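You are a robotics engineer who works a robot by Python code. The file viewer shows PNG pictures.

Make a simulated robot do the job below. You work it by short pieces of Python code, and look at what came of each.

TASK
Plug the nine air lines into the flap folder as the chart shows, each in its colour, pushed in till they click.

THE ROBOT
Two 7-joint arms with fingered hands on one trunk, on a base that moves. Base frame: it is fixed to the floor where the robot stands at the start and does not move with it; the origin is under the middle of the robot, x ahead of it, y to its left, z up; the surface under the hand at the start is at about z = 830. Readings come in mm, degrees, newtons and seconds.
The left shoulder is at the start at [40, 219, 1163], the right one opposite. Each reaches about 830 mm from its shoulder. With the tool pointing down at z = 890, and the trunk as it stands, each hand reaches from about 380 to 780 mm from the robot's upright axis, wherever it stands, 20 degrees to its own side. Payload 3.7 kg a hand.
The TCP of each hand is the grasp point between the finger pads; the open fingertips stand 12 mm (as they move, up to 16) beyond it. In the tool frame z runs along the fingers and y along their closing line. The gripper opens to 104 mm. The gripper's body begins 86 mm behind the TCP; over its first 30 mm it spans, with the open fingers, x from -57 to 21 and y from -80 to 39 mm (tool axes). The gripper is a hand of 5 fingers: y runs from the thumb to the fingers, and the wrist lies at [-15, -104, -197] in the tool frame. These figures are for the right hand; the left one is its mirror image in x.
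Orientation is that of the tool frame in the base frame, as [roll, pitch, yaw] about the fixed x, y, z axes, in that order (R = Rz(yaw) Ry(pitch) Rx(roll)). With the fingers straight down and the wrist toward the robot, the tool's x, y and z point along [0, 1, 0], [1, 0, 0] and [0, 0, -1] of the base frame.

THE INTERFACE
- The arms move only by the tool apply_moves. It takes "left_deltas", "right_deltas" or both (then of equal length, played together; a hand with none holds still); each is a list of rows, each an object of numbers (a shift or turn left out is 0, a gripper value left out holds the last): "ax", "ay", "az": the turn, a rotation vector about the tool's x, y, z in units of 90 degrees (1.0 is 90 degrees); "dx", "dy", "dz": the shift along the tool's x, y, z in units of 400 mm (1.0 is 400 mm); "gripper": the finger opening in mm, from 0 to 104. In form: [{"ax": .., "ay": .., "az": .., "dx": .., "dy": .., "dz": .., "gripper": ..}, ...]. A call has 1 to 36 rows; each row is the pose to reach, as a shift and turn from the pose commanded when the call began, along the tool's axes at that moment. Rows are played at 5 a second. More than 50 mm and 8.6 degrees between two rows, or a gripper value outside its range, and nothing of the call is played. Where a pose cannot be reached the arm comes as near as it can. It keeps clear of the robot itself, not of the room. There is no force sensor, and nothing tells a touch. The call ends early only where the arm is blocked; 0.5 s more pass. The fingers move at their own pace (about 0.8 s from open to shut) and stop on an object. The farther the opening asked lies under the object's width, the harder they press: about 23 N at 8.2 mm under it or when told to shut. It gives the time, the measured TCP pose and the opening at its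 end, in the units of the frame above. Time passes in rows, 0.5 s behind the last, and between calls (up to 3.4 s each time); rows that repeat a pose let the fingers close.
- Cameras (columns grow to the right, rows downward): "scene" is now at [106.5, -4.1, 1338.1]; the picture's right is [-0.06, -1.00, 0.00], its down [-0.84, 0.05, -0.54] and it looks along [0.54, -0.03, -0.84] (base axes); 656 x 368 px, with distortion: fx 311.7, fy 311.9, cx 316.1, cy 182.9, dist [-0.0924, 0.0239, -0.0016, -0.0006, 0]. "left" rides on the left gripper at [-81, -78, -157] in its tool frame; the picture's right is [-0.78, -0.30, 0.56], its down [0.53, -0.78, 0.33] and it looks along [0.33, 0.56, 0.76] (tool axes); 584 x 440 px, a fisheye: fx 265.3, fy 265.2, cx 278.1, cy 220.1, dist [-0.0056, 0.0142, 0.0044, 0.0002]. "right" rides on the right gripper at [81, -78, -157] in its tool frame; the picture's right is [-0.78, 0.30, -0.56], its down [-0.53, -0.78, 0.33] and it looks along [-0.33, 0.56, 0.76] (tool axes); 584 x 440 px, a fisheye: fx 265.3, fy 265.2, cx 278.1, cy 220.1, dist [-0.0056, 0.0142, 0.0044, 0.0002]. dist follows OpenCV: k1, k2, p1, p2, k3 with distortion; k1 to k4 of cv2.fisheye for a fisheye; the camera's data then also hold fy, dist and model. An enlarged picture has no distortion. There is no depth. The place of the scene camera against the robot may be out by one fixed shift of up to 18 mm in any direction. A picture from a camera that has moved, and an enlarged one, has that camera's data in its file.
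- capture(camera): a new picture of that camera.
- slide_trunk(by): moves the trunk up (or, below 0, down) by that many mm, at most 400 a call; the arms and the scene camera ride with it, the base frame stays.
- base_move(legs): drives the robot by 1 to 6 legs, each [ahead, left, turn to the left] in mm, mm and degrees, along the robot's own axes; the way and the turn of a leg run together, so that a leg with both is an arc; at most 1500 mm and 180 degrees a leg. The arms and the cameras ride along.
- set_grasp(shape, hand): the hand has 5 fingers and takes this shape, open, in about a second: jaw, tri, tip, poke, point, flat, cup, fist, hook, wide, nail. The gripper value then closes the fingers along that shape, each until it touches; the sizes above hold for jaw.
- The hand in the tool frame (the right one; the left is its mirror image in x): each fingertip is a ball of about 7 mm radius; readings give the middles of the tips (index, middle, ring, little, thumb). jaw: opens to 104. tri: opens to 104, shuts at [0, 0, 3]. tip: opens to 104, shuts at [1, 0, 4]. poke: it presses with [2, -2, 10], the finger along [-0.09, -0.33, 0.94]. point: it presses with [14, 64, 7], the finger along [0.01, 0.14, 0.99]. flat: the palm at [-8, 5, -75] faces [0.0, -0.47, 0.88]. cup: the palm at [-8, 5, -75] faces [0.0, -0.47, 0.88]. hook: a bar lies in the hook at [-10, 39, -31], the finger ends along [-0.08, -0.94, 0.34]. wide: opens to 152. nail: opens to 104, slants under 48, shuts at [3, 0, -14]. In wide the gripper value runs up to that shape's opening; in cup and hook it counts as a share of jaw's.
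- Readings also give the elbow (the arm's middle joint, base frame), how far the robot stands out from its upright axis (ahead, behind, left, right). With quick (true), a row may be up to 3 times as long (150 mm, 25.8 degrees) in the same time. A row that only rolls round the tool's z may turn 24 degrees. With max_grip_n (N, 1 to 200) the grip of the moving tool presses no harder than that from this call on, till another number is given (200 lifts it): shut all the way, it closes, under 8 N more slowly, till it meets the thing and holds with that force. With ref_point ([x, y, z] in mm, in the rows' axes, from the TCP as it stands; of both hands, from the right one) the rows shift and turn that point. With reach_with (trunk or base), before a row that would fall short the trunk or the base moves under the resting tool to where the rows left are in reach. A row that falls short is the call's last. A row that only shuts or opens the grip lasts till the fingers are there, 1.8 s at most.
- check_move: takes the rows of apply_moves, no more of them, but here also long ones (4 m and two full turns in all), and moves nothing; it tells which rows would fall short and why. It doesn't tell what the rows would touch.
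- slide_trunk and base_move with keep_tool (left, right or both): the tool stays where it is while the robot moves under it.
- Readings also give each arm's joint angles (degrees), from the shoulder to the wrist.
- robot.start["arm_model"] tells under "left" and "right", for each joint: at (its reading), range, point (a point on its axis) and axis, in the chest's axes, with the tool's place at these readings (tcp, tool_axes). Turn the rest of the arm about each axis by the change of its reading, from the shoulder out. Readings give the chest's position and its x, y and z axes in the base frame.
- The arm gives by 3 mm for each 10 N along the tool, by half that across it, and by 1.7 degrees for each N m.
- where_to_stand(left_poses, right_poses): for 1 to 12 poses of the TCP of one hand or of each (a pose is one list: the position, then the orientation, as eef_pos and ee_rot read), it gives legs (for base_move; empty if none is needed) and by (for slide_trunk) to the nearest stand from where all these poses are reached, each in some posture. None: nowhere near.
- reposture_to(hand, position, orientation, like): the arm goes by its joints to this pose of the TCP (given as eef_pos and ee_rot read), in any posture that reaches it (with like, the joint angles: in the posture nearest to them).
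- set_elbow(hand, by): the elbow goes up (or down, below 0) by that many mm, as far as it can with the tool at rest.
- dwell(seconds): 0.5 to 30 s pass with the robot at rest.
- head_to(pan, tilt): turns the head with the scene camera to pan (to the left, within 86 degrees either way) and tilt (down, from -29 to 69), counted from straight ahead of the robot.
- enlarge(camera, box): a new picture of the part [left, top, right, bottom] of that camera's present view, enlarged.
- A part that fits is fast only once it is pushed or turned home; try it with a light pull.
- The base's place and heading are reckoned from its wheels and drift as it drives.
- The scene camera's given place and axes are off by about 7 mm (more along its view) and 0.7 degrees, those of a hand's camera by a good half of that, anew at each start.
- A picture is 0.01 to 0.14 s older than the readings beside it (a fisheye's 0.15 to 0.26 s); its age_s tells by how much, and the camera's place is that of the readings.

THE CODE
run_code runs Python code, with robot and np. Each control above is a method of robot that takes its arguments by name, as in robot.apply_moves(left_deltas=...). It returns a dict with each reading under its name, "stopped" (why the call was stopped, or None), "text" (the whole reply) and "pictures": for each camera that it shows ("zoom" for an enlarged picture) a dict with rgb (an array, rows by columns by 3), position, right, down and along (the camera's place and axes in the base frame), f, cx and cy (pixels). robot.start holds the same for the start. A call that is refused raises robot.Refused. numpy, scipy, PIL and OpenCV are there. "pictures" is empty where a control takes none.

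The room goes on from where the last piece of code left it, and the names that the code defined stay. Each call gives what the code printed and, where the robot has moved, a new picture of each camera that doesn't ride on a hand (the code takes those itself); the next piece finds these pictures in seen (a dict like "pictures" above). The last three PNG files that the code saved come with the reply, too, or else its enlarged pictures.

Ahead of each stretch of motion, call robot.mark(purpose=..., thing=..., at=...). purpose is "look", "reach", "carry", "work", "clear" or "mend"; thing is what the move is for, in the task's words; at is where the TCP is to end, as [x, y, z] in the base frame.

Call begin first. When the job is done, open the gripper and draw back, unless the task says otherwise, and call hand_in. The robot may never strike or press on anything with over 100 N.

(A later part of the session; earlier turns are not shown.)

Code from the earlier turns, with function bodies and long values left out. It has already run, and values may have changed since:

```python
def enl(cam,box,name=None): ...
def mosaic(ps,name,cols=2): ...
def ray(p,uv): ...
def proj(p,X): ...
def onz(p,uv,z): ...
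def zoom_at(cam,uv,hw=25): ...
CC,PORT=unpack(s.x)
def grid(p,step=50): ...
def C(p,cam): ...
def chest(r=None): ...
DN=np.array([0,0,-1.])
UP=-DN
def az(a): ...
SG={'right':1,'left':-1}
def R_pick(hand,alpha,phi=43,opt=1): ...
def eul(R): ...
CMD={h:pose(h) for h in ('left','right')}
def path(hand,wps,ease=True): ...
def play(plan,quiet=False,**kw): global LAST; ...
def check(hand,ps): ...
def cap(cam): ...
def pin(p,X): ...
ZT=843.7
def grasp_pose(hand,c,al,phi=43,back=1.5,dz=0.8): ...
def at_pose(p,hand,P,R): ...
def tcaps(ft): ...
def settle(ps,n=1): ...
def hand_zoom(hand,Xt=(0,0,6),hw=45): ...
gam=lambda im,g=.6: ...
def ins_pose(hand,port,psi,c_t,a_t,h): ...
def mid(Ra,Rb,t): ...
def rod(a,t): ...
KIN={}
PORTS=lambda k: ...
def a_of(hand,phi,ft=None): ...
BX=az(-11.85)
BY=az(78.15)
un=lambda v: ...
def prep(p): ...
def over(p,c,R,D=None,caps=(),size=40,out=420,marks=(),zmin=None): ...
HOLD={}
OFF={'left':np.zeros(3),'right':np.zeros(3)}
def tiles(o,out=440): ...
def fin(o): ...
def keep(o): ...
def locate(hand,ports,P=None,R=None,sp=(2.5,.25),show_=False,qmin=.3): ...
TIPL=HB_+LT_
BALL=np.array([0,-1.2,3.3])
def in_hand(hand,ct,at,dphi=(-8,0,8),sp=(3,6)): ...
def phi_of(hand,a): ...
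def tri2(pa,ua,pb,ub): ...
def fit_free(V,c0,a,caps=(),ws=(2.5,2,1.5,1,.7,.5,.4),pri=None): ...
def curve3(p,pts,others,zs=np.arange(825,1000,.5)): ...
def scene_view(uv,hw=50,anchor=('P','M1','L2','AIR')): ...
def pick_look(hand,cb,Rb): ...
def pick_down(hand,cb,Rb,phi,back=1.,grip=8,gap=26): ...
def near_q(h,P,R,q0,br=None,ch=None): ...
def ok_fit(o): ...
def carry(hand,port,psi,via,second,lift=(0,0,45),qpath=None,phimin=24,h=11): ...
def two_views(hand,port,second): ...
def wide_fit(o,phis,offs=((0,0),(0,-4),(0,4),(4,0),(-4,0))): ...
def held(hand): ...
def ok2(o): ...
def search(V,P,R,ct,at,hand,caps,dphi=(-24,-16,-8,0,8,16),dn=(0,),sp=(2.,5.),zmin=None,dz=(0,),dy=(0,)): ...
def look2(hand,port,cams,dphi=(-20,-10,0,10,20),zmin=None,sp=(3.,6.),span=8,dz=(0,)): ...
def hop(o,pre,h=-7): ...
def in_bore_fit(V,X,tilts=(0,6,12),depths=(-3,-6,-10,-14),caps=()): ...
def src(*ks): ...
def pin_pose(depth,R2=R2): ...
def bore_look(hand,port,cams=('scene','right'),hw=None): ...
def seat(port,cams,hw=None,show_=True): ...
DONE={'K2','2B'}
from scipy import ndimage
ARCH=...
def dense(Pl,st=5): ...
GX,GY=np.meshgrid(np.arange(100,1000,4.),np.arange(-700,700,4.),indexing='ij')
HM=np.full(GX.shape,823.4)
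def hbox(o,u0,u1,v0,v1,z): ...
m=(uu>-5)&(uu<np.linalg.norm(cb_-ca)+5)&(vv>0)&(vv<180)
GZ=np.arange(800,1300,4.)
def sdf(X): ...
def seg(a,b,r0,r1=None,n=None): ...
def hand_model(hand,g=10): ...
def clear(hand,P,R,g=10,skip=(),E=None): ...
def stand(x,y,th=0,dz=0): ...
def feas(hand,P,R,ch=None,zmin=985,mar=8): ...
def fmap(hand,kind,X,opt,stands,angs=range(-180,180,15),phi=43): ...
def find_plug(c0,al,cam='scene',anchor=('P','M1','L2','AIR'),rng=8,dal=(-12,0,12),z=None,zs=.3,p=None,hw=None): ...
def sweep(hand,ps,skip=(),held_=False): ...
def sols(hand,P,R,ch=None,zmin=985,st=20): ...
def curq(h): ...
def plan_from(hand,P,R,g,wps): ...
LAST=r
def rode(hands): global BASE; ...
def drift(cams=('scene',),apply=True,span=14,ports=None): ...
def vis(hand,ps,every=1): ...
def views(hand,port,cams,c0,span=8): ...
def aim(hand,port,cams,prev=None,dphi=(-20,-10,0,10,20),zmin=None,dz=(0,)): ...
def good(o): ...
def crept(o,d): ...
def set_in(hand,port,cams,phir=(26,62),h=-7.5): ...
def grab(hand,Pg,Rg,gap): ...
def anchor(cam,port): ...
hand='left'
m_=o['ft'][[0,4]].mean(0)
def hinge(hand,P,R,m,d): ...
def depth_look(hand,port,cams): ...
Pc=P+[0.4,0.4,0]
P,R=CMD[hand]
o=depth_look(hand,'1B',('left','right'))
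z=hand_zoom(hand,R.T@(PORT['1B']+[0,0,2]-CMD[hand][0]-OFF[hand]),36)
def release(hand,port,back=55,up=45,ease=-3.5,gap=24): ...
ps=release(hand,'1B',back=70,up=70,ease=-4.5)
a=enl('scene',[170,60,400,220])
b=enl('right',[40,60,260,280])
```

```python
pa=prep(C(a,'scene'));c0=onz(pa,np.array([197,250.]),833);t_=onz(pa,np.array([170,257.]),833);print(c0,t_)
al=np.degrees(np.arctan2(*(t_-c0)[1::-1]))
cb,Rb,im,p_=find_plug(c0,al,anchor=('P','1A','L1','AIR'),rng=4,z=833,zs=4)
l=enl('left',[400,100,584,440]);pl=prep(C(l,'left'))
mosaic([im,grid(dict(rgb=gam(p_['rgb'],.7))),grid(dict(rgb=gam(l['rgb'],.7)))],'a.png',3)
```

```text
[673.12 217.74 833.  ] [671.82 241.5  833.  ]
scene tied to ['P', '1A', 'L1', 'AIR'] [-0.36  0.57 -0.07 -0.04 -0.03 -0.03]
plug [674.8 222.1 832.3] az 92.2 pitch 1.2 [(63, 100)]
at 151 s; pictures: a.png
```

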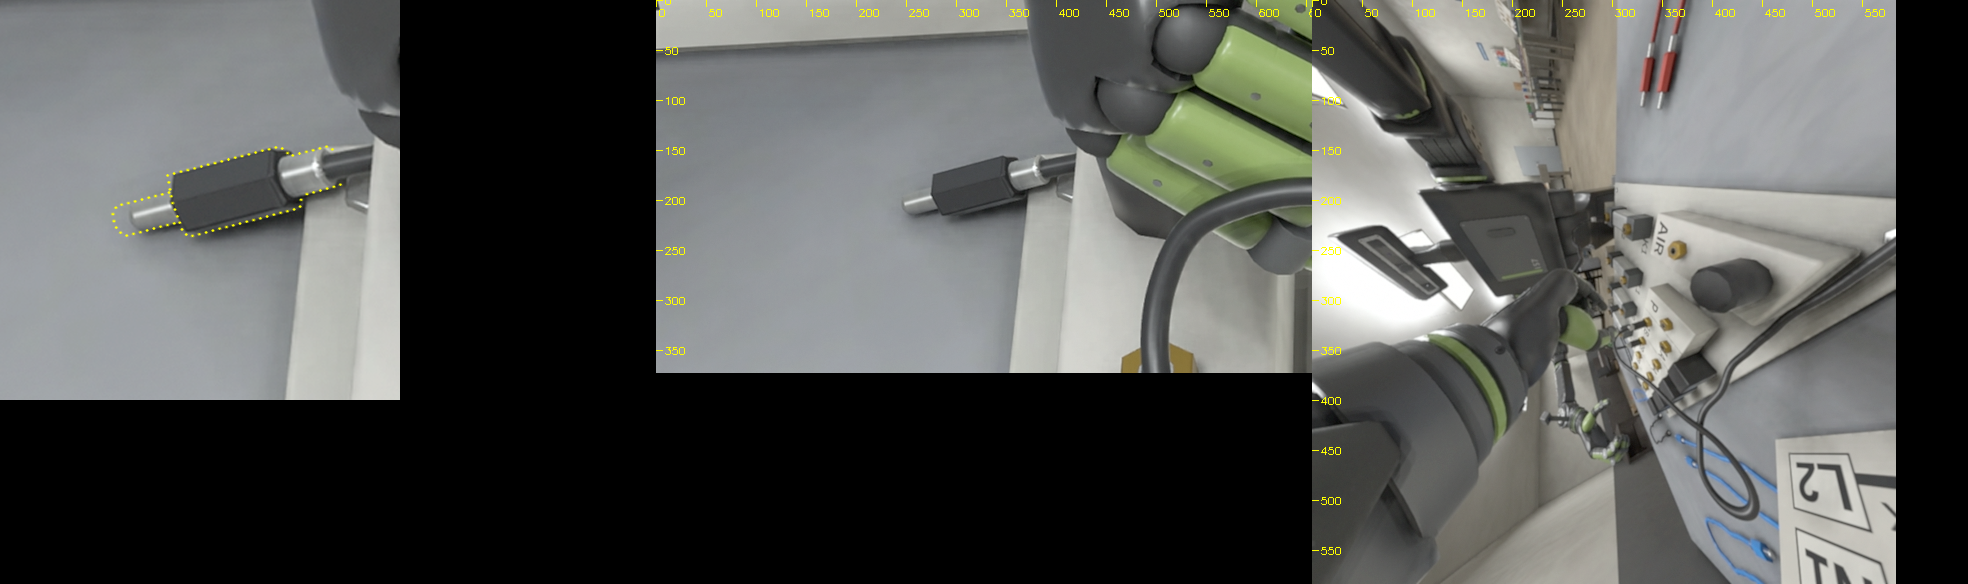

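```python
res=[]
for pit in(8,14,20,26):
  for al in(86,94,102):
    a_=az(al)*np.cos(np.radians(pit))+DN*np.sin(np.radians(pit));zc=max(827+TIPL*np.sin(np.radians(pit)),830.1+12.9*np.sin(np.radians(pit)));c0=onz(p_,pin(p_,cb[None])[0],zc)
    pri=lambda c_,R_:np.array([(c_[2]-max(827-TIPL*R_[2,0],830.1-12.9*R_[2,0]))/1.])
    res.append(fit_free([p_],c0,a_,pri=pri))
res.sort(key=lambda x:-x[2])
for c,Rr,s_,cost in res[:4]: print(c.round(1),eul(Rr).round(1),cost)
cb,Rb=res[0][:2];mosaic([over(p_,cb,Rb,out=500,size=40)],'a.png',1)
def R_grasp(hand,a,phi,opt=1,roll=0):
    a=un(a);n=un(DN-a*(DN@a));n=rod(a,np.radians(roll))@n;c,s=np.cos(np.radians(phi)),np.sin(np.radians(phi));z=n*c+a*s;x=(a*c-n*s)*SG[hand]*opt;return np.array([x,np.cross(z,x),z]).T
pl_=prep(C(l,'left'));pb=prep(C(b,'right'))
T1=curve3(pa,[(470,290),(473,250),(462,200),(430,172),(400,150),(391,120),(402,97),(420,100),(415,125),(395,160),(365,185)],[(pb,np.array([(905,518),(880,505),(874,480),(890,450),(930,412),(980,378),(1020,360),(1045,338),(1058,328),(1045,350),(1020,378),(995,397),(970,403)])-[656,0])],zs=np.arange(825,1040,.5))
```

```text
[672.4 221.  835.3] [-1.6 18.4 77.6] [(77, 94)]
[672.5 221.  835.3] [-2.  18.4 77.6] [(76, 94)]
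[672.3 221.  835.4] [-2.  18.6 77.5] [(76, 94)]
[673.2 221.  834.3] [-1.1 16.5 79.3] [(70, 95)]
(470, 290) [517.3  22.4 921.5] 0.0
(473, 250) [527.5  19.7 955. ] 0.5
(462, 200) [564.5  16.1 963. ] 0.2
(430, 172) [605.2  26.6 951. ] 0.1
(400, 150) [649.3  37.5 932.5] 0.1
(391, 120) [700.2  31.6 915.5] 0.0
(402, 97) [710.8  19.1 928.5] 0.0
(420, 100) [696.    7.8 935.5] 0.2
(415, 125) [670.   19.4 935. ] 0.1
(395, 160) [639.2  44.2 933.5] 0.0
(365, 185) [653.7  66.5 895. ] 0.1
at 151 s; pictures: a.png
```

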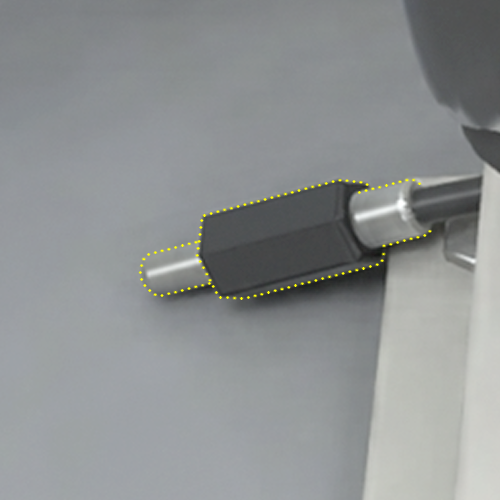

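```python
ARCH['1B']=np.array([PORT['1B']+[0,0,12],[517,23,925],[527,20,955],[564,16,963],[605,27,951],[649,37,932],[700,32,915],[711,19,928],[696,8,935],[670,19,930],[655,45,915],[652,70,895],[655,120,866],[662,170,850],cb-Rb[:,0]*25])
CH=chest()
for hand in('left','right'):
  for opt in(1,-1):
    for phi in(36,43,52,60):
        Rg=R_grasp(hand,Rb[:,0],phi,opt);Pg=cb-Rg@BALL;s_=feas(hand,Pg,Rg,mar=5)
        q=min(s_,key=lambda s:np.abs(s[0]-curq(hand)).sum()) if s_ else None
        print(hand,opt,phi,len(s_),np.round(clear(hand,Pg,Rg,24,E=q[1] if q else None)),q[0].round() if q else '',q[1].round() if q else '')
hand='left';print(curq(hand))
fmap('left','ins',PORT['M2'],1,[(161.4,183.4,-12),(60,150,-12)]);fmap('left','ins',PORT['M2'],-1,[(161.4,183.4,-12),(60,150,-12)])
mosaic([np.zeros((8,8,3),np.uint8)],'a.png',1)
```

```text
left 1 36 6 [-44. 157.  23.   0.] [  89.   -4. -140.   35.  -42.  103.   34.] [ 545.  288. 1144.]
left 1 43 2 [-48. 149.  16.   0.] [  85.   -8. -138.   27.  -48.  109.   36.] [ 535.  267. 1122.]
left 1 52 0 [-52. 140.   5.   0.]  
left 1 60 0 [-56. 134.  -6.  20.]  
left -1 36 15 [10. 81. 21.  0.] [  94.   27. -121.  107. -137.   76.  -90.] [ 555.  454. 1174.]
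left -1 43 14 [-0. 61.  4.  0.] [  92.   23. -120.  105. -136.   83.  -93.] [ 559.  432. 1167.]
left -1 52 13 [-12.  39. -20.  65.] [  90.   18. -119.  101. -137.   91.  -97.] [ 561.  403. 1153.]
left -1 60 13 [-19.  28. -33.  90.] [  93.   10. -127.   97. -131.   92.  -96.] [ 561.  360. 1169.]
right 1 36 18 [  1.  40. -36. 210.] [ 60.   2. -80.  85.  24. -74.  89.] [ 425.  -92. 1007.]
right 1 43 18 [ -6.  30. -44. 215.] [ 58.   6. -80.  88.  23. -67.  93.] [ 415. -112. 1000.]
right 1 52 16 [-12.  18. -50. 245.] [ 55.  11. -79.  91.  21. -58.  97.] [ 401. -133.  989.]
right 1 60 6 [-19.   7. -44. 295.] [ 60.  15. -88.  92.  19. -47. 111.] [ 405. -156. 1008.]
right -1 36 0 [-40. 190.  23.   0.]  
right -1 43 0 [-43. 179.  21.   0.]  
right -1 52 0 [-48. 167.  -4.  30.]  
right -1 60 0 [-52. 158. -11.  35.]  
[  91.3   23.3 -103.7   77.3  -26.5   86.4   11.4]
left ins [275. -20. 885.] A
                 -180 -165 -150 -135 -120 -105  -90  -75  -60  -45  -30  -15    0   15   30   45   60   75   90  105  120  135  150  165
(161.4, 183.4, -12)    0    0   12   12   13   14   15   11    6    4    1    0    0    0    0    0    0    0    0    0    0    0    0    0
(60, 150, -12)      0    1    9   14   14   13   14   15   13    0    0    5    0    0    0    0    0    0    0    0    0    0    0    0
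hard               17   18   19   19   19   18   18   18   19   20   20   20   19   19   19   19   18   18   18   18   18   18   17   17
plugs              46   10   24   34   78   84   38   19   52   95   99   99   99   99   99   99   99   99   99   99   99   99   99   95
arch               46    0    9   12   23   25   12   13   50   76   99   99   99   99   99   99   99   99   99   99   99   99   99   98
arch len            0    5    0    0    0    0    0    0    0    0    0    0    0    0    0    0    0    0    0    0    0    0    0    0
left ins [275. -20. 885.] B
                 -180 -165 -150 -135 -120 -105  -90  -75  -60  -45  -30  -15    0   15   30   45   60   75   90  105  120  135  150  165
(161.4, 183.4, -12)   15   14    9    5    4    2    0    0    0    0    0    0    0    0    0    0    0    0    0    0    0    0    9    9
(60, 150, -12)      8   14   12    8    5    0    0    0    0    0    0    0    0    0    0    0    0    0    0    0    0   15   15   11
hard               18   16   19   19   19   19   18   18   19   20   20   20   20   20   20   20   19   19   19   19   19   19   18   18
plugs              81   95   64   52   65   96   99   99   99   99   99   99   99   99   99   99   99   99   99   99   68   48   52   57
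arch               20   24   11   19   46   87   99   99   99   99   99   99   99   99   99   99   99   99   99   90   47    7  -14   -6
arch len            0    0    0    0    0    0    0    0    0    0    0    0    0    0    0    0    0    0    0    0    0    0   60   50
at 151 s; pictures: a.png
```

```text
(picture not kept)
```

```python
s=cap('scene');a2=enl('scene',[90,0,370,160]);r2=enl('right',[40,60,260,280])
pa2=prep(C(a2,'scene'));pb2=prep(C(r2,'right'))
mosaic([grid(dict(rgb=a2['rgb'])),grid(dict(rgb=r2['rgb']))],'a.png')
```

```text
at 151 s; pictures: a.png
```

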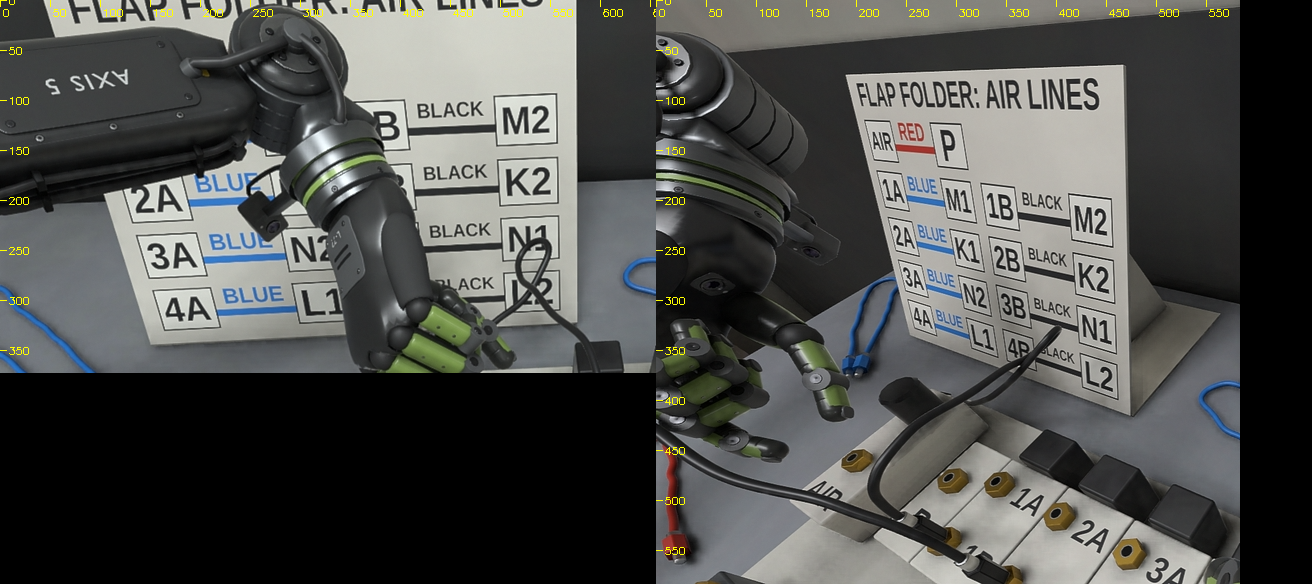

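```python
prs=[((577,323),(1131,415)),((150,345),(913,336)),((557,93),(1114,199)),((558,157),(1116,262)),((159,297),(908,301)),((136,236),(900,260))]
Q=np.array([tri2(pa2,np.array(u,float),pb2,np.array(v,float)-[656,0]) for u,v in prs])
n_=np.linalg.svd(Q-Q.mean(0))[2][2];n_*=-np.sign(n_[0]);print(n_,(Q-Q.mean(0))@n_)
for u in((846,74),(1124,66)):
    d=ray(pb2,np.array(u,float)-[656,0]);print(pb2['position']+d*((Q.mean(0)-pb2['position'])@n_)/(d@n_))
mosaic([np.zeros((8,8,3),np.uint8)],'a.png',1)
```

```text
[696.25 -25.08 826.81] [2.4 2.4]
[782.67 388.29 823.56] [1.5 1.5]
[ 801.3   -30.37 1005.64] [1.4 1.4]
[776.02 -25.15 960.48] [1. 1.]
[796.43 358.81 872.74] [4.1 4.1]
[829.01 359.6  916.42] [2. 2.]
[-0.85  0.17  0.5 ] [ 0.45 -3.23 -0.25 -0.46  4.59 -1.1 ]
[ 928.97  358.01 1088.93]
[ 844.15  -54.47 1087.22]
at 151 s; pictures: a.png
```

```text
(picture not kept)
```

```python
HM[m]=823.4
for k in '1234': hbox(PORT[k+'A'],25,65,-24,12,889)
ca,cb_=np.array([781,388.]),np.array([692,-25.]);e_=un(cb_-ca);n_=np.array([-e_[1],e_[0]]);uu=(GX-ca[0])*e_[0]+(GY-ca[1])*e_[1];vv=(GX-ca[0])*n_[0]+(GY-ca[1])*n_[1]
m=(uu>-5)&(uu<np.linalg.norm(cb_-ca)+5)&(vv>0)&(vv<160);HM[m]=np.minimum(828+vv[m]*1.75,1092)
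SDF=ndimage.distance_transform_edt(GZ[None,None,:]>HM[...,None]).astype(np.float32)*4-2
def worst(hand,P,R,g=24):
    S=hand_model(hand,g);X=P+S[:,:3]@R.T;d=sdf(X)-S[:,3];i=np.argsort(d)[:3];return [(S[j,:3].round().tolist(),int(d[j])) for j in i]
hand='left'
for phi,roll,dy in((38,0,0),(42,0,0),(42,-8,0),(42,8,0),(45,-8,0),(45,8,0),(45,-8,-8),(45,8,-8)):
    a_=rod(UP,np.radians(dy))@Rb[:,0];Rg=R_grasp(hand,a_,phi,1,roll);Pg=cb-Rg@BALL;s_=feas(hand,Pg,Rg,mar=3)
    q=min(s_,key=lambda s:np.abs(s[0]-curq(hand)).sum()) if s_ else None
    print(phi,roll,dy,len(s_),np.round(clear(hand,Pg,Rg,24,E=q[1] if q else None)),q[0].round() if q else '',worst(hand,Pg,Rg),(Pg+Rg@KIN[hand]['wt']).round())
mosaic([np.zeros((8,8,3),np.uint8)],'a.png',1)
```

```text
38 0 0 8 [-14. 155.  22.   0.] [  88.   -5. -140.   33.  -44.  104.   34.] [([36.0, 12.0, -100.0], -14), ([28.0, 25.0, -83.0], -13), ([46.0, 27.0, -74.0], -13)] [ 756.  119. 1019.]
42 0 0 6 [-18. 150.  17.   0.] [  85.   -7. -139.   29.  -47.  108.   36.] [([36.0, 12.0, -100.0], -17), ([28.0, 25.0, -83.0], -13), ([46.0, 27.0, -74.0], -13)] [ 753.  107. 1013.]
42 -8 0 10 [-22. 146.  17.   0.] [  93.   -3. -142.   46.  -44.   95.   45.] [([36.0, 12.0, -100.0], -21), ([16.0, 12.0, -100.0], -13), ([28.0, 25.0, -83.0], -13)] [ 734.  116. 1025.]
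42 8 0 0 [-15. 155.  17.   0.]  [([15.0, -104.0, -197.0], -15), ([46.0, 25.0, -88.0], -13), ([46.0, 27.0, -74.0], -13)] [770.  98. 998.]
45 -8 0 10 [-23. 143.  14.   0.] [  91.   -5. -141.   43.  -46.   97.   47.] [([36.0, 12.0, -100.0], -22), ([16.0, 12.0, -100.0], -16), ([28.0, 22.0, -97.0], -13)] [ 733.  106. 1020.]
45 8 0 0 [-17. 151.  14.   0.]  [([15.0, -104.0, -197.0], -16), ([36.0, 12.0, -100.0], -13), ([28.0, 25.0, -83.0], -13)] [767.  90. 993.]
45 -8 -8 10 [-23. 141.  18.   0.] [  94.   -5. -142.   49.  -49.   95.   43.] [([36.0, 12.0, -100.0], -23), ([16.0, 12.0, -100.0], -16), ([28.0, 30.0, -55.0], -13)] [ 717.   99. 1020.]
45 8 -8 0 [-22. 147.  15.   0.]  [([36.0, 12.0, -100.0], -22), ([28.0, 25.0, -83.0], -13), ([46.0, 22.0, -102.0], -13)] [748.  78. 993.]
at 151 s; pictures: a.png
```

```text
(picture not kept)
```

```python
for phi,roll,dy in((18,0,0),(22,0,0),(26,0,0),(30,0,0),(26,5,0),(30,5,0),(30,5,8),(34,5,8),(30,0,10),(34,0,12)):
    a_=rod(UP,np.radians(dy))@Rb[:,0];Rg=R_grasp(hand,a_,phi,1,roll);Pg=cb-Rg@BALL;s_=feas(hand,Pg,Rg,mar=3)
    q=min(s_,key=lambda s:np.abs(s[0]-curq(hand)).sum()) if s_ else None
    print(phi,roll,dy,len(s_),np.round(clear(hand,Pg,Rg,24,E=q[1] if q else None)),q[0].round() if q else '',worst(hand,Pg,Rg)[:2])
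for phi in(15,22,30): fmap('left','ins',PORT['M2'],1,[(161.4,183.4,-12)],angs=range(-130,-50,8),phi=phi)
a3=enl('scene',[205,120,305,220]);pa3=prep(C(a3,'scene'));l3=enl('left',[390,110,584,330]);mosaic([grid(dict(rgb=a3['rgb'])),grid(dict(rgb=l3['rgb']))],'a.png')
```

```text
18 0 0 12 [ -6. 181.  27.   0.] [  92.    7. -133.   45.  -39.   96.   25.] [([46.0, 27.0, -74.0], -5), ([46.0, 30.0, -60.0], -5)]
22 0 0 12 [-11. 177.  26.   0.] [  93.    3. -142.   44.  -32.   95.   25.] [([46.0, 27.0, -74.0], -11), ([46.0, 30.0, -60.0], -9)]
26 0 0 10 [-13. 172.  25.   0.] [  92.    1. -141.   42.  -35.   97.   28.] [([46.0, 30.0, -60.0], -13), ([46.0, 27.0, -74.0], -13)]
30 0 0 10 [-13. 166.  24.   0.] [  91.   -1. -141.   40.  -38.   99.   30.] [([46.0, 30.0, -60.0], -13), ([46.0, 27.0, -74.0], -13)]
26 5 0 6 [-13. 175.  25.   0.] [  87.   -2. -139.   29.  -38.  107.   23.] [([46.0, 30.0, -60.0], -13), ([46.0, 27.0, -74.0], -12)]
30 5 0 4 [-13. 169.  24.   0.] [  85.   -5. -138.   26.  -41.  109.   24.] [([46.0, 30.0, -60.0], -13), ([46.0, 27.0, -74.0], -13)]
30 5 8 8 [-13. 172.  23.   0.] [  84.   -4. -138.   21.  -38.  110.   29.] [([46.0, 30.0, -60.0], -13), ([46.0, 27.0, -74.0], -13)]
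34 5 8 0 [-13. 168.  22.   0.]  [([46.0, 30.0, -60.0], -13), ([46.0, 27.0, -74.0], -13)]
30 0 10 10 [-13. 169.  22.   0.] [  90.    0. -141.   37.  -33.   99.   36.] [([46.0, 30.0, -60.0], -13), ([46.0, 27.0, -74.0], -13)]
34 0 12 10 [-13. 166.  20.   0.] [  88.   -2. -139.   32.  -36.  103.   40.] [([46.0, 30.0, -60.0], -13), ([46.0, 27.0, -74.0], -13)]
left ins [275. -20. 885.] A
                 -130 -122 -114 -106  -98  -90  -82  -74  -66  -58
(161.4, 183.4, -12)    6    7    7    8    8   10    9    6    6    4
hard                5   -4    0    5    4   -4   -6   -7   -9    5
plugs               4   28   56   74   46   19   -2  -13   -5   15
arch              -14    0    5  -13  -25  -33  -39  -35  -11   16
arch len           75   10    0   70   95   99   99   99   55    0
left ins [275. -20. 885.] A
                 -130 -122 -114 -106  -98  -90  -82  -74  -66  -58
(161.4, 183.4, -12)    8    9   10   11   13   12   10    9    9    8
hard               12    0    5   13    3   -4   -6   -6   -7    9
plugs              21   39   62   80   51   25    5    6   14   28
arch              -25   -7   13   -2  -14  -23  -27  -20   -4   20
arch len           95   55    0   25   75   95   95   70   25    0
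left ins [275. -20. 885.] A
                 -130 -122 -114 -106  -98  -90  -82  -74  -66  -58
(161.4, 183.4, -12)   10   10   11   12   13   13   12    8    6    4
hard               17   16   16   16   16   15    9   12   14   17
plugs              40   55   72   80   51   24    3    5   26   47
arch              -18   -3   14   20    9    0   -3    1   12   29
arch len           75   35    0    0    0    0   30    0    0    0
at 151 s; pictures: a.png
```

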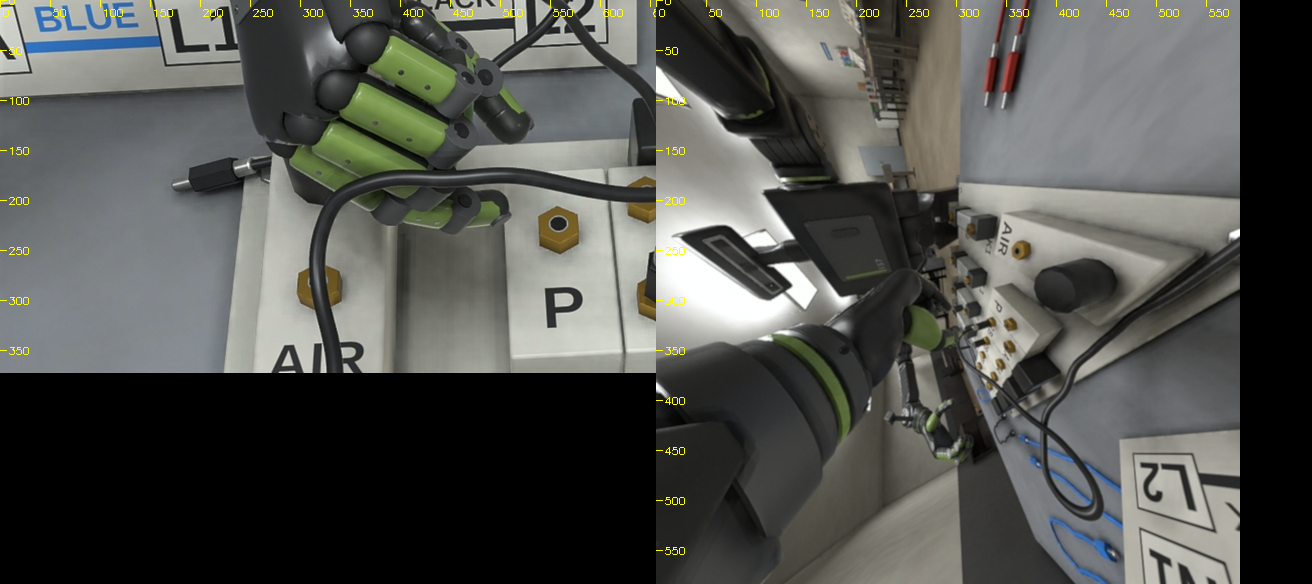

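```python
pl3=prep(C(l3,'left'))
for u,z_ in(((544,252),874),((441,326),874),((349,212),874),((400,286),912)):
    X=onz(pl3,np.array(u,float),z_);print(u,X.round(),'u,v',((X-PORT['AIR'])@BX).round(),((X-PORT['AIR'])@BY).round())
print('plug u,v',(cb-PORT['AIR'])@BX,(cb-PORT['AIR'])@BY)
hand='right'
for phi,roll in((36,0),(40,0),(40,6),(40,-6),(43,10),(43,-10),(40,-12)):
    Rg=R_grasp(hand,Rb[:,0],phi,1,roll);Pg=cb-Rg@BALL;s_=feas(hand,Pg,Rg,mar=3,zmin=1100)
    q=min(s_,key=lambda s:s[1][2]) if s_ else None
    print(phi,roll,len(s_),np.round(clear(hand,Pg,Rg,24,E=q[1] if q else None)),q[0].round() if q else '',worst(hand,Pg,Rg)[:2],(Pg+Rg@KIN[hand]['wt']).round())
fmap('right','ins',PORT['M2'],1,[(161.4,183.4,-12)],angs=range(-30,160,15))
mosaic([np.zeros((8,8,3),np.uint8)],'a.png',1)
```

```text
(544, 252) [669. 189. 874.] u,v 103.0 36.0
(441, 326) [651. 125. 874.] u,v 99.0 -30.0
(349, 212) [525. 213. 874.] u,v -42.0 30.0
(400, 286) [635. 165. 912.] u,v 75.0 6.0
plug u,v 100.31292255122116 68.59107364570391
36 0 10 [ 1. 93. -3. 30.] [  85.   -0. -112.   85.   43.  -58.  114.] [([-33.0, -7.0, -111.0], 0), ([-39.0, -2.0, -69.0], 3)] [ 556.  170. 1022.]
40 0 10 [ -4.  83. -11.  95.] [  85.    2. -112.   87.   40.  -55.  118.] [([-33.0, -7.0, -111.0], -3), ([-16.0, -7.0, -111.0], 3)] [ 553.  158. 1016.]
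40 6 12 [ 0. 81. -1. 10.] [  79.    3. -103.   84.   45.  -59.  108.] [([-33.0, -7.0, -111.0], 0), ([0.0, -45.0, -85.0], 5)] [ 569.  157. 1026.]
40 -6 10 [ -6.  73. -27. 140.] [  84.    2. -113.   90.   31.  -56.  122.] [([-33.0, -7.0, -111.0], -6), ([-36.0, 12.0, -100.0], 0)] [ 538.  157. 1005.]
43 10 12 [ 1. 81.  3.  0.] [  79.    4. -103.   83.   49.  -56.  108.] [([-33.0, -7.0, -111.0], 1), ([0.0, -45.0, -85.0], 1)] [ 577.  148. 1027.]
43 -10 10 [-12.  59. -46. 190.] [  83.    4. -114.   92.   22.  -55.  126.] [([-33.0, -7.0, -111.0], -11), ([-16.0, -7.0, -111.0], -4)] [528. 147. 993.]
40 -12 10 [ -8.  63. -44. 190.] [  83.    3. -114.   92.   22.  -58.  124.] [([-33.0, -7.0, -111.0], -8), ([-36.0, 12.0, -100.0], -5)] [524. 156. 993.]
right ins [275. -20. 885.] A
                  -30  -15    0   15   30   45   60   75   90  105  120  135  150
(161.4, 183.4, -12)    0    0    0    0    0    0    0    0    9    6    6    4    3
hard               19   19   19   20   20   20   19   19   19   19   19   19   18
plugs              99   99   99   99   99   99   99   99   99   99   82   34    9
arch               99   99   99   99   99   99   99   99   99   89   52   24   -6
arch len            0    0    0    0    0    0    0    0    0    0    0    0   35
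at 151 s; pictures: a.png
```

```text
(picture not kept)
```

```python
hbox(PORT['AIR'],-46,103,-33,35,874);kc=PORT['AIR']+BX*72+BY*3;HM[np.hypot(GX-kc[0],GY-kc[1])<21]=912
SDF=ndimage.distance_transform_edt(GZ[None,None,:]>HM[...,None]).astype(np.float32)*4-2
hand='left';s=C(cap('scene'),'scene');print('blue',onz(s,np.array([[128,177],[138,175.]]),ZT).round(),'red',onz(s,np.array([[155,293],[141,324.]]),ZT).round())
for phi in(10,0,-8):
    Rg=R_grasp(hand,Rb[:,0],phi,1,0);Pg=cb-Rg@BALL;s_=feas(hand,Pg,Rg,mar=3);q=min(s_,key=lambda s:np.abs(s[0]-curq(hand)).sum())
    print(phi,len(s_),np.round(clear(hand,Pg,Rg,24,E=q[1])),q[0].round(),worst(hand,Pg,Rg)[:2])
out=[]
for x in(610,640,670,700):
  for y in(290,315,340,365):
    for al in(30,45,60,75):
        P2,R2=grasp_pose(hand,[x,y,ZT],al,42,back=0,dz=.2);cl=clear(hand,P2,R2,10)
        if cl[0]>9:
            s_=feas(hand,P2,R2,mar=4)
            if s_: q=min(s_,key=lambda s:np.abs(s[0]-curq(hand)).sum());print(x,y,al,len(s_),np.round(clear(hand,P2,R2,10,E=q[1])),q[0].round())
mosaic([np.zeros((8,8,3),np.uint8)],'a.png',1)
```

```text
blue [[705. 419. 830.]
 [704. 398. 830.]] red [[453. 363. 830.]
 [409. 386. 830.]]
10 14 [ -1. 189.  29.   0.] [  92.   11. -133.   47.  -34.   93.   19.] [([46.0, 30.0, -60.0], 0), ([46.0, 30.0, -60.0], 1)]
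0 16 [ 12. 201.  31.   0.] [  92.   14. -134.   48.  -28.   92.   10.] [([46.0, 30.0, -60.0], 11), ([46.0, 30.0, -60.0], 13)]
-8 18 [ 11. 210.  33.   0.] [  84.   21. -113.   47.  -42.   96.   10.] [([15.0, -104.0, -197.0], 11), ([-1.0, 27.0, -16.0], 21)]
610 315 30 4 [ 14.  78. -36.  95.] [  90.   14. -128.  100.  -99.  106.   56.]
610 340 30 4 [ 14. 101. -26.  75.] [  90.   18. -130.  104. -101.  105.   56.]
610 365 30 4 [ 14. 125.  -7.  35.] [  91.   22. -131.  107. -103.  104.   56.]
610 365 45 4 [ 10. 123.  16.   0.] [  89.   21. -127.   96.  -93.  106.   59.]
610 365 75 6 [ 10. 178.  62.   0.] [  94.   13. -139.   75.  -63.   99.   61.]
640 315 30 6 [12. 85. -8. 45.] [  94.   10. -135.   94.  -95.   99.   51.]
640 340 30 4 [ 14. 108.  -2.  15.] [  89.   19. -128.   98. -104.  106.   50.]
640 340 75 4 [ 11. 183.  46.   0.] [  90.    9. -136.   62.  -65.  104.   56.]
640 365 30 4 [ 14. 131.  12.   0.] [  90.   23. -129.  101. -106.  105.   49.]
640 365 75 4 [ 14. 199.  57.   0.] [  91.   12. -137.   66.  -66.  102.   56.]
670 315 75 4 [  9. 194.  32.   0.] [  87.    0. -141.   45.  -60.  107.   47.]
670 340 75 4 [ 14. 207.  44.   0.] [  89.    4. -142.   51.  -61.  104.   47.]
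670 365 30 4 [  9. 141.  36.   0.] [  89.   23. -127.   95. -108.  105.   43.]
670 365 60 4 [ 14. 181.  56.   0.] [  92.   11. -137.   70.  -76.  100.   48.]
670 365 75 4 [ 14. 221.  60.   0.] [  87.   11. -134.   55.  -70.  106.   49.]
700 315 60 4 [ 13. 176.  34.   0.] [  88.   -0. -142.   50.  -70.  102.   39.]
700 340 60 4 [ 14. 189.  47.   0.] [  87.    6. -134.   55.  -79.  105.   41.]
700 365 60 4 [ 14. 203.  59.   0.] [  89.   10. -135.   60.  -80.  103.   41.]
at 151 s; pictures: a.png
```

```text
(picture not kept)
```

```python
hand='left';P,R=CMD[hand];Rg=R_grasp(hand,Rb[:,0],-2,1,0);Pg=cb-Rg@BALL-OFF[hand]
ps=settle(path(hand,[(np.array([625,190,960.]),mid(R,Rg,.6),24),(Pg+[0,8,65],Rg,24),(Pg+[0,0,20],Rg,24,24)]));t=check(hand,ps);print(t);sweep(hand,ps)
if 'every row' in t:
    robot.mark(purpose='reach',thing='free plug of the black air line from 1B',at=list(Pg));play({hand:ps})
    P,R=CMD[hand];P=P+OFF[hand];ft=np.array(LAST[hand+'_fingertips']);caps=[(P+R@a,P+R@b,r_) for a,b,r_ in tcaps(ft)]
    ph=prep(C(at_pose(hand_zoom(hand,R.T@(cb-P),45),hand,P,R),hand))
    c,Rr,s_,cost=max([fit_free([ph,p_],cb+d,Rb[:,0],caps) for d in([0,0,0],[2,0,-2],[-2,0,2])],key=lambda x:x[2]);print(c,eul(Rr),cost)
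    mosaic([over(v,c,Rr,caps=caps,out=500,size=40) for v in(ph,p_)],'a.png')
```

```text
every row is in reach
left 
hard  60 54 54 45 48 36 20 20
plugs 99 99 99 99 99 99 99 99
arch  19 52 89 92 77 57 40 40
tips  29 56 91 73 56 37 22 22
left t 153.3 pos [671.7 222.8 855. ] err [-0.69  1.21 -2.2 ] rot err 0.40 gap 27.3 q [  88.   20. -116.   50.  -42.   96.   16.] elbow [563.0, 416.3, 1151.8] chest z 1171.5
[675.44 219.59 831.62] [-3.13 18.27 78.16] [(121, 186), (36, 53)]
at 153 s; pictures: scene, a.png
```

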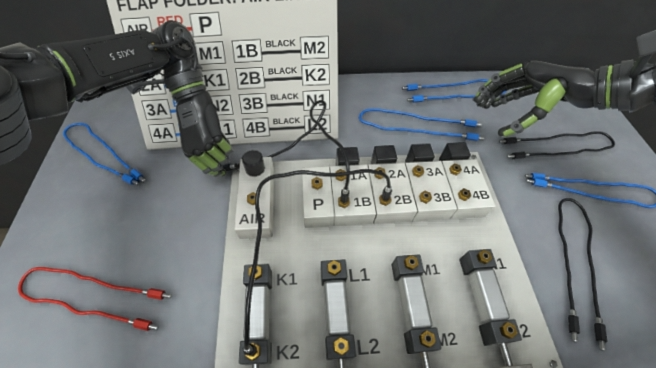

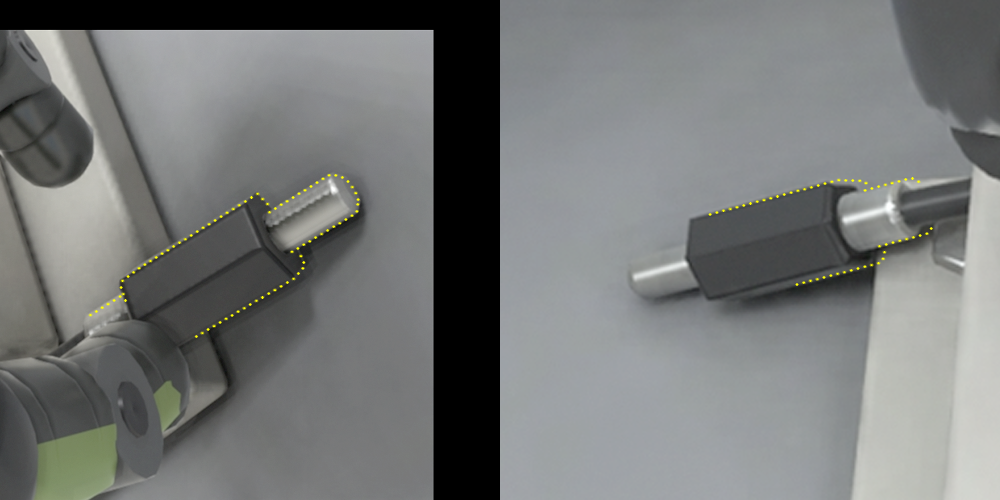

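```python
Pt,Rt=locate('left',['AIR','P','1A','2A','1B','3A','K1'],show_=True,sp=(3,.3))
caps=[(Pt+Rt@a,Pt+Rt@b,r_) for a,b,r_ in tcaps(ft)];zt=hand_zoom(hand,R.T@(cb-P),45)
ph=prep(C(at_pose(zt,hand,Pt,Rt),hand));p2=scene_view(proj(C(cap('scene'),'scene'),cb),anchor=('P','1A','L1','AIR'))
c,Rr,s_,cost=max([fit_free([ph,p_],cb+d,Rb[:,0]) for d in([0,0,0],[2,0,-2],[-2,0,2],[4,0,-4])],key=lambda x:x[2]);print(c,eul(Rr),cost)
c1,Rr1,s_,cost=max([fit_free([ph],cb+d,Rb[:,0],caps) for d in([0,0,0],[2,0,-2],[-2,0,2],[4,0,-4])],key=lambda x:x[2]);print(c1,eul(Rr1),cost)
mosaic([over(v,c,Rr,out=500,size=40) for v in(ph,p2)],'a.png')
```

```text
AIR [0. 0.] 0.0
P [0. 0.] 0.0
1A [0. 0.] 0.0
2A [0. 0.] 0.0
1B [0. 0.] 0.0
3A [0. 0.] 0.0
K1 [ 9.5 10.6] 0.66
hand pose from ['K1'] [-1.08  1.23  2.11 -0.02  0.08 -0.06] max res 0.1
scene tied to ['P', '1A', 'L1', 'AIR'] [-0.16  0.31 -0.14 -0.03 -0.03 -0.03]
[675.14 220.39 831.97] [-2.81 17.81 78.03] [(127, 247), (61, 94)]
[676.4  221.24 834.32] [-4.5  18.96 78.5 ] [(134, 189)]
at 153 s; pictures: a.png
```

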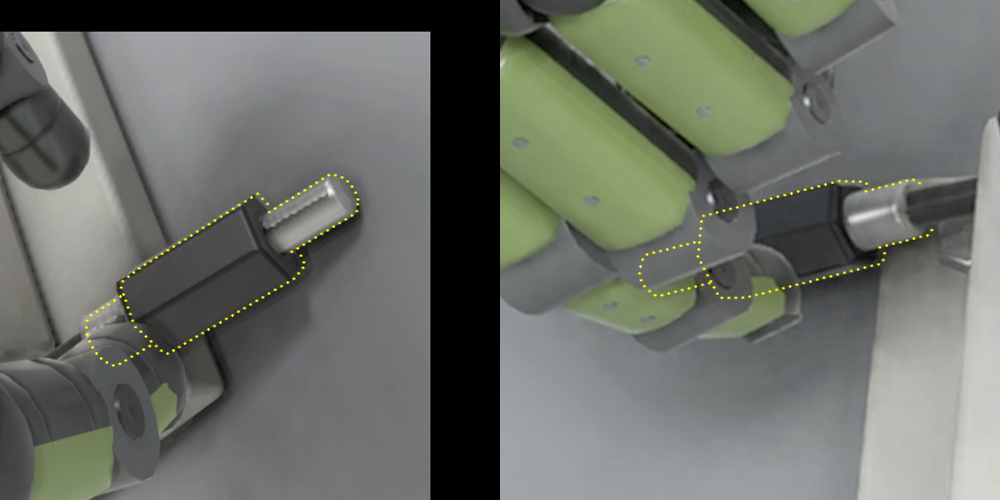

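```python
hand='left';cb=np.array([675.3,220.6,834.]);Pg=cb-Rb[:,0]*1.5-Rg@BALL-OFF[hand]
def ballpose(hand,X,R): return np.array(X,float)-R@BALL-OFF[hand]
Ra=R_pick(hand,77,-8);Rm=R_pick(hand,75,14);Re=R_pick(hand,72,44)
drag=settle(plan_from(hand,Pg,Rg,0,[(ballpose(hand,[677,250,836],Ra),Ra,0,20),(ballpose(hand,[672,305,832],Rm),Rm,0,25),(ballpose(hand,[662,345,830.7],Re),Re,0,25)]))
ps=path(hand,[(Pg+[0,0,7],Rg,24,14),(Pg,Rg,24,4)]);ps+=[ps[-1],(Pg,Rg,0),(Pg,Rg,0)]
t=check(hand,ps+drag);print(len(drag),t);sweep(hand,drag)
if 'every row' in t:
    play({hand:ps},max_grip_n=8);print(np.array(LAST['left_fingertips'])[[0,4]])
    if held(hand):
        robot.mark(purpose='carry',thing='free plug of the black air line, out from behind the AIR block',at=list(drag[-1][0]));play({hand:drag})
        ct,at,im=in_hand(hand,BALL+a_of(hand,43)*1.5,a_of(hand,43),dphi=(-24,-12,0,8),sp=(4,6))
        z=zoom_at('scene',proj(C(cap('scene'),'scene'),[662,345,835]),50);mosaic([im,gam(z['rgb'],.7)],'a.png')
```

```text
10 every row is in reach
left 
hard  17 21 22 21 19 18 17 15 11 11
plugs 99 99 99 99 99 99 99 99 99 99
arch  37 50 58 60 61 60 60 54 44 44
tips  32 48 65 83 99 99 99 99 99 99
left t 156.1 pos [674.9 221.  834.8] err [-0.07  1.21 -1.57] rot err 0.40 gap 8.8 q [  85.   18. -116.   46.  -43.   96.   14.] elbow [559.9, 403.4, 1133.5] chest z 1171.5
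[[ -1.5  10.8   3.6]
 [  0.1 -11.9   3.1]]
left t 158.9 pos [660.9 342.9 831.5] err [-0.15  0.51 -0.37] rot err 0.43 gap 9.1 q [  87.    8. -133.   57.  -72.  107.   53.] elbow [560.4, 356.3, 1136.7] chest z 1167.8
in hand [-1.12 -0.    5.65] [-0.62  0.1   0.78] phi 51.8 [(75, 145)] tips [ -1.    8.7   4.3  -1.1 -10.6   2.1] gap 9.1
at 160 s; pictures: scene, a.png
```

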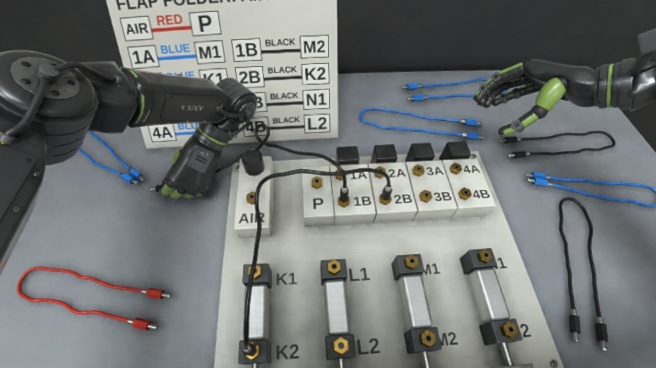

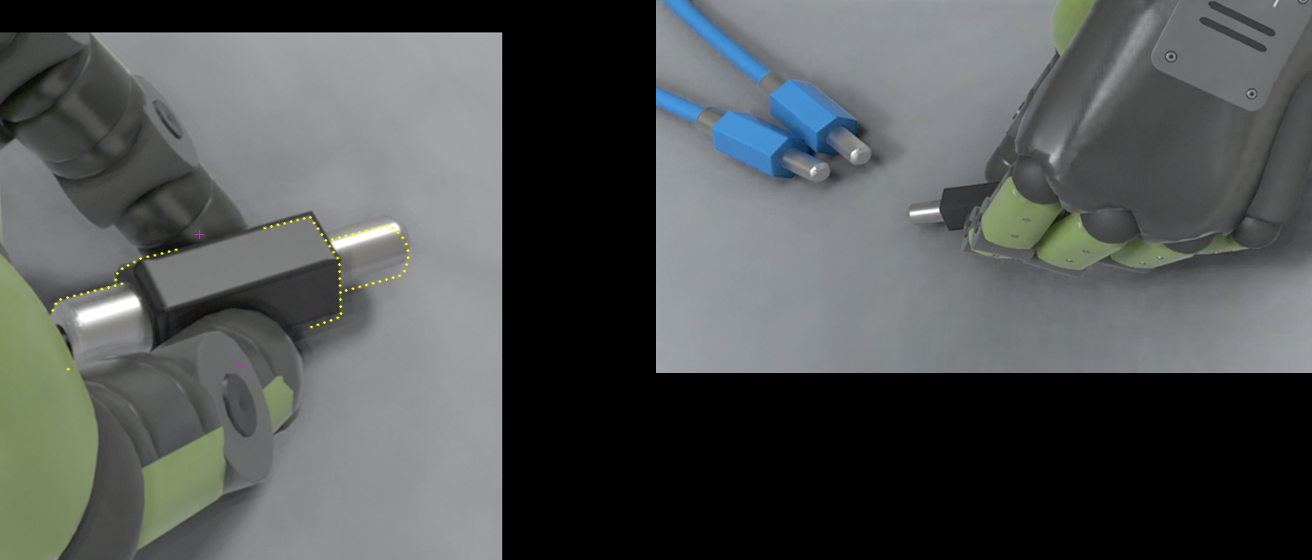

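```python
P,R=CMD[hand];Pt=P+OFF[hand];ft=np.array(LAST[hand+'_fingertips']);caps=[(Pt+R@a,Pt+R@b,r_) for a,b,r_ in tcaps(ft)]
ph=prep(C(at_pose(hand_zoom(hand,(0,0,6),45),hand,Pt,R),hand));c0=Pt+R@BALL
pri=lambda c_,R_:np.array([(c_[2]-830.6)/1.,R_[2,0]/.05])
c,Rr,s_,cost=max([fit_free([ph],c0+az(72)*i+az(162)*j,az(72+k),caps,pri=pri) for i in(0,3,6) for j in(-2,0,2) for k in(-6,0,6)],key=lambda x:x[2])
ct,at=R.T@(c-Pt),R.T@Rr[:,0];print(c,eul(Rr),cost,ct,at,phi_of(hand,at));mosaic([over(ph,c,Rr,caps=caps,out=500,size=36)],'a.png',1)
HOLD[hand]=(ct,a_of(hand,phi_of(hand,at)))
Ph,Rh=ins_pose(hand,'M2',-108,*HOLD[hand],12);Ph=Ph-OFF[hand]
wps=[(P+[0,0,14],R,0,14),(P+[-8,-8,70],mid(R,Rh,.05),0,35),(np.array([590,260,1000.]),mid(R,Rh,.3),0),(np.array([450,130,1045.]),mid(R,Rh,.62),0),(np.array([325,25,1020.]),mid(R,Rh,.92),0),(Ph+[6,6,35],Rh,0),(Ph+[0,0,8],Rh,0,16),(Ph,Rh,0,8)]
cps=settle(path(hand,wps));print(len(cps),check(hand,cps));sweep(hand,cps,skip=('1B',),held_=True);vis(hand,cps,3)
for cam in('scene','right'): anchor(cam,'M2')
```

```text
[661.1  347.91 829.77] [56.67  7.37 77.81] [(89, 132)] [-1.14  0.56  5.7 ] [-0.62  0.1   0.78] 51.40383723172862
20 every row is in reach
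left 
hard  23 41 64 80 99 99 99 99 99 99 99 99 99 99 99 86 68 54 46 46
plugs 99 99 99 99 99 99 99 99 99 99 99 99 99 99 99 99 99 99 99 99
arch  99 99 99 82 74 72 71 62 56 67 78 93 99 99 98 67 57 50 46 46
tips  99 99 99 99 99 99 70 49 30 40 59 86 99 99 99 99 99 99 99 99
[661. 342. 845.] rear az -108 el 7 wrist [715. 170. 977.] cam [ 720.  270. 1015.]
[628. 305. 941.] rear az -108 el 20 wrist [ 691.  162. 1101.] cam [ 698.  268. 1117.]
[ 557.  229. 1011.] rear az -108 el 38 wrist [ 638.  141. 1200.] cam [ 644.  247. 1182.]
[ 464.  143. 1040.] rear az -108 el 56 wrist [ 564.  111. 1238.] cam [ 567.  208. 1191.]
[ 366.   60. 1028.] rear az -108 el 75 wrist [ 486.   90. 1215.] cam [ 483.  166. 1139.]
[286. -10. 966.] rear az -108 el 90 wrist [ 419.   62. 1131.] cam [ 409.  119. 1040.]
[277. -18. 927.] rear az 159 el 90 wrist [ 411.   55. 1091.] cam [ 401.  111. 1000.]
scene M2 0.84 [ 0.  0. -0.]
right M2 0.83 [-2.9 -1.3  0.8]
at 160 s; pictures: scene, a.png
```

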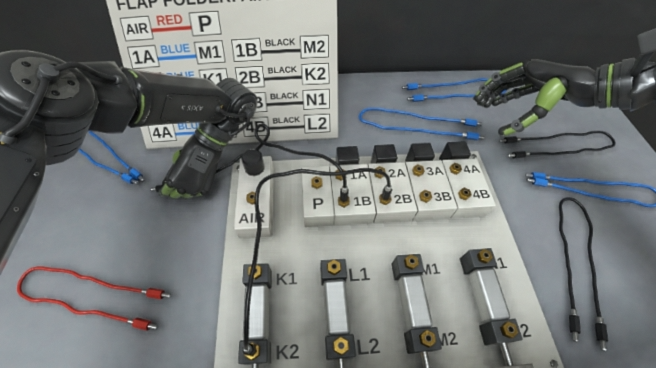

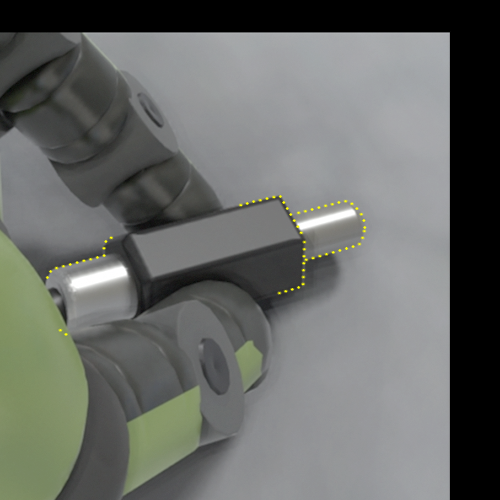

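```python
HOLD[hand]=(ct,a_of(hand,46));Ph,Rh=ins_pose(hand,'M2',-108,*HOLD[hand],12);Ph=Ph-OFF[hand]
wps=[(P+[0,0,14],R,0,14),(P+[-8,-8,70],mid(R,Rh,.05),0,35),(np.array([590,260,1000.]),mid(R,Rh,.3),0),(np.array([450,130,1045.]),mid(R,Rh,.62),0),(np.array([325,25,1020.]),mid(R,Rh,.92),0),(Ph+[6,6,35],Rh,0),(Ph+[0,0,8],Rh,0,16),(Ph,Rh,0,8)]
cps=[(P,R,0)]+settle(path(hand,wps));t=check(hand,cps);print(t)
if 'every row' in t:
    robot.mark(purpose='carry',thing='black air line plug to port M2',at=list(Ph));play({hand:cps},max_grip_n=200)
    out=set_in(hand,'M2',('left','scene','right'));mosaic(sum([tiles(o,400) for o in out],[]),'a.png',3)
```

```text
every row is in reach
left 
left t 164.9 pos [277.9 -18.6 924.2] err [ 0.97 -0.59 -2.95] rot err 0.45 gap 5.8 q [  88.    3. -106.  113.  -51.   36.   61.] elbow [556.4, 323.7, 1149.5] chest z 1167.8
t 164.9 tip [-1.  -0.8  9.3] tilt 4.5 phi 50.4 ct [-0.4  0.   6.3] ay 0.02 [(91, 138), (88, 160)] q [0.53 0.   0.81] sh [-0.1  2.1 -2.8] tips [ -0.8   8.4   3.3   0.7 -10.4   2.5] (5.7+0.3 s)
t 166.1 tip [ 0.3 -1.5  3.8] tilt 0.7 phi 50.9 ct [-0.1  0.3  6.8] ay 0.01 [(97, 138), (96, 153)] q [0.52 0.   0.7 ] sh [ 0.5  1.3 -2.3] tips [ -0.8   8.4   3.3   0.7 -10.4   2.5] (7.9+0.1 s)
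left t 167.6 pos [275.6 -17.2 907.2] err [-0.68  0.71 -3.22] rot err 0.41 gap 5.8 q [  90.   -1. -109.  112.  -51.   35.   64.] elbow [547.3, 302.0, 1162.5] chest z 1167.9
t 167.6 tip [-0.  -0.  -4.3] tilt 3.0 phi 50.4 ct [ 0.4 -0.   5.7] ay -0.03 [(84, 114), (95, 124)] q [0.45 0.   0.57] sh [-1.1  1.3 -0.4] tips [ -0.8   8.4   3.3   3.  -10.1   1.6] (5.9+0.2 s)
at 168 s; pictures: scene, a.png
```

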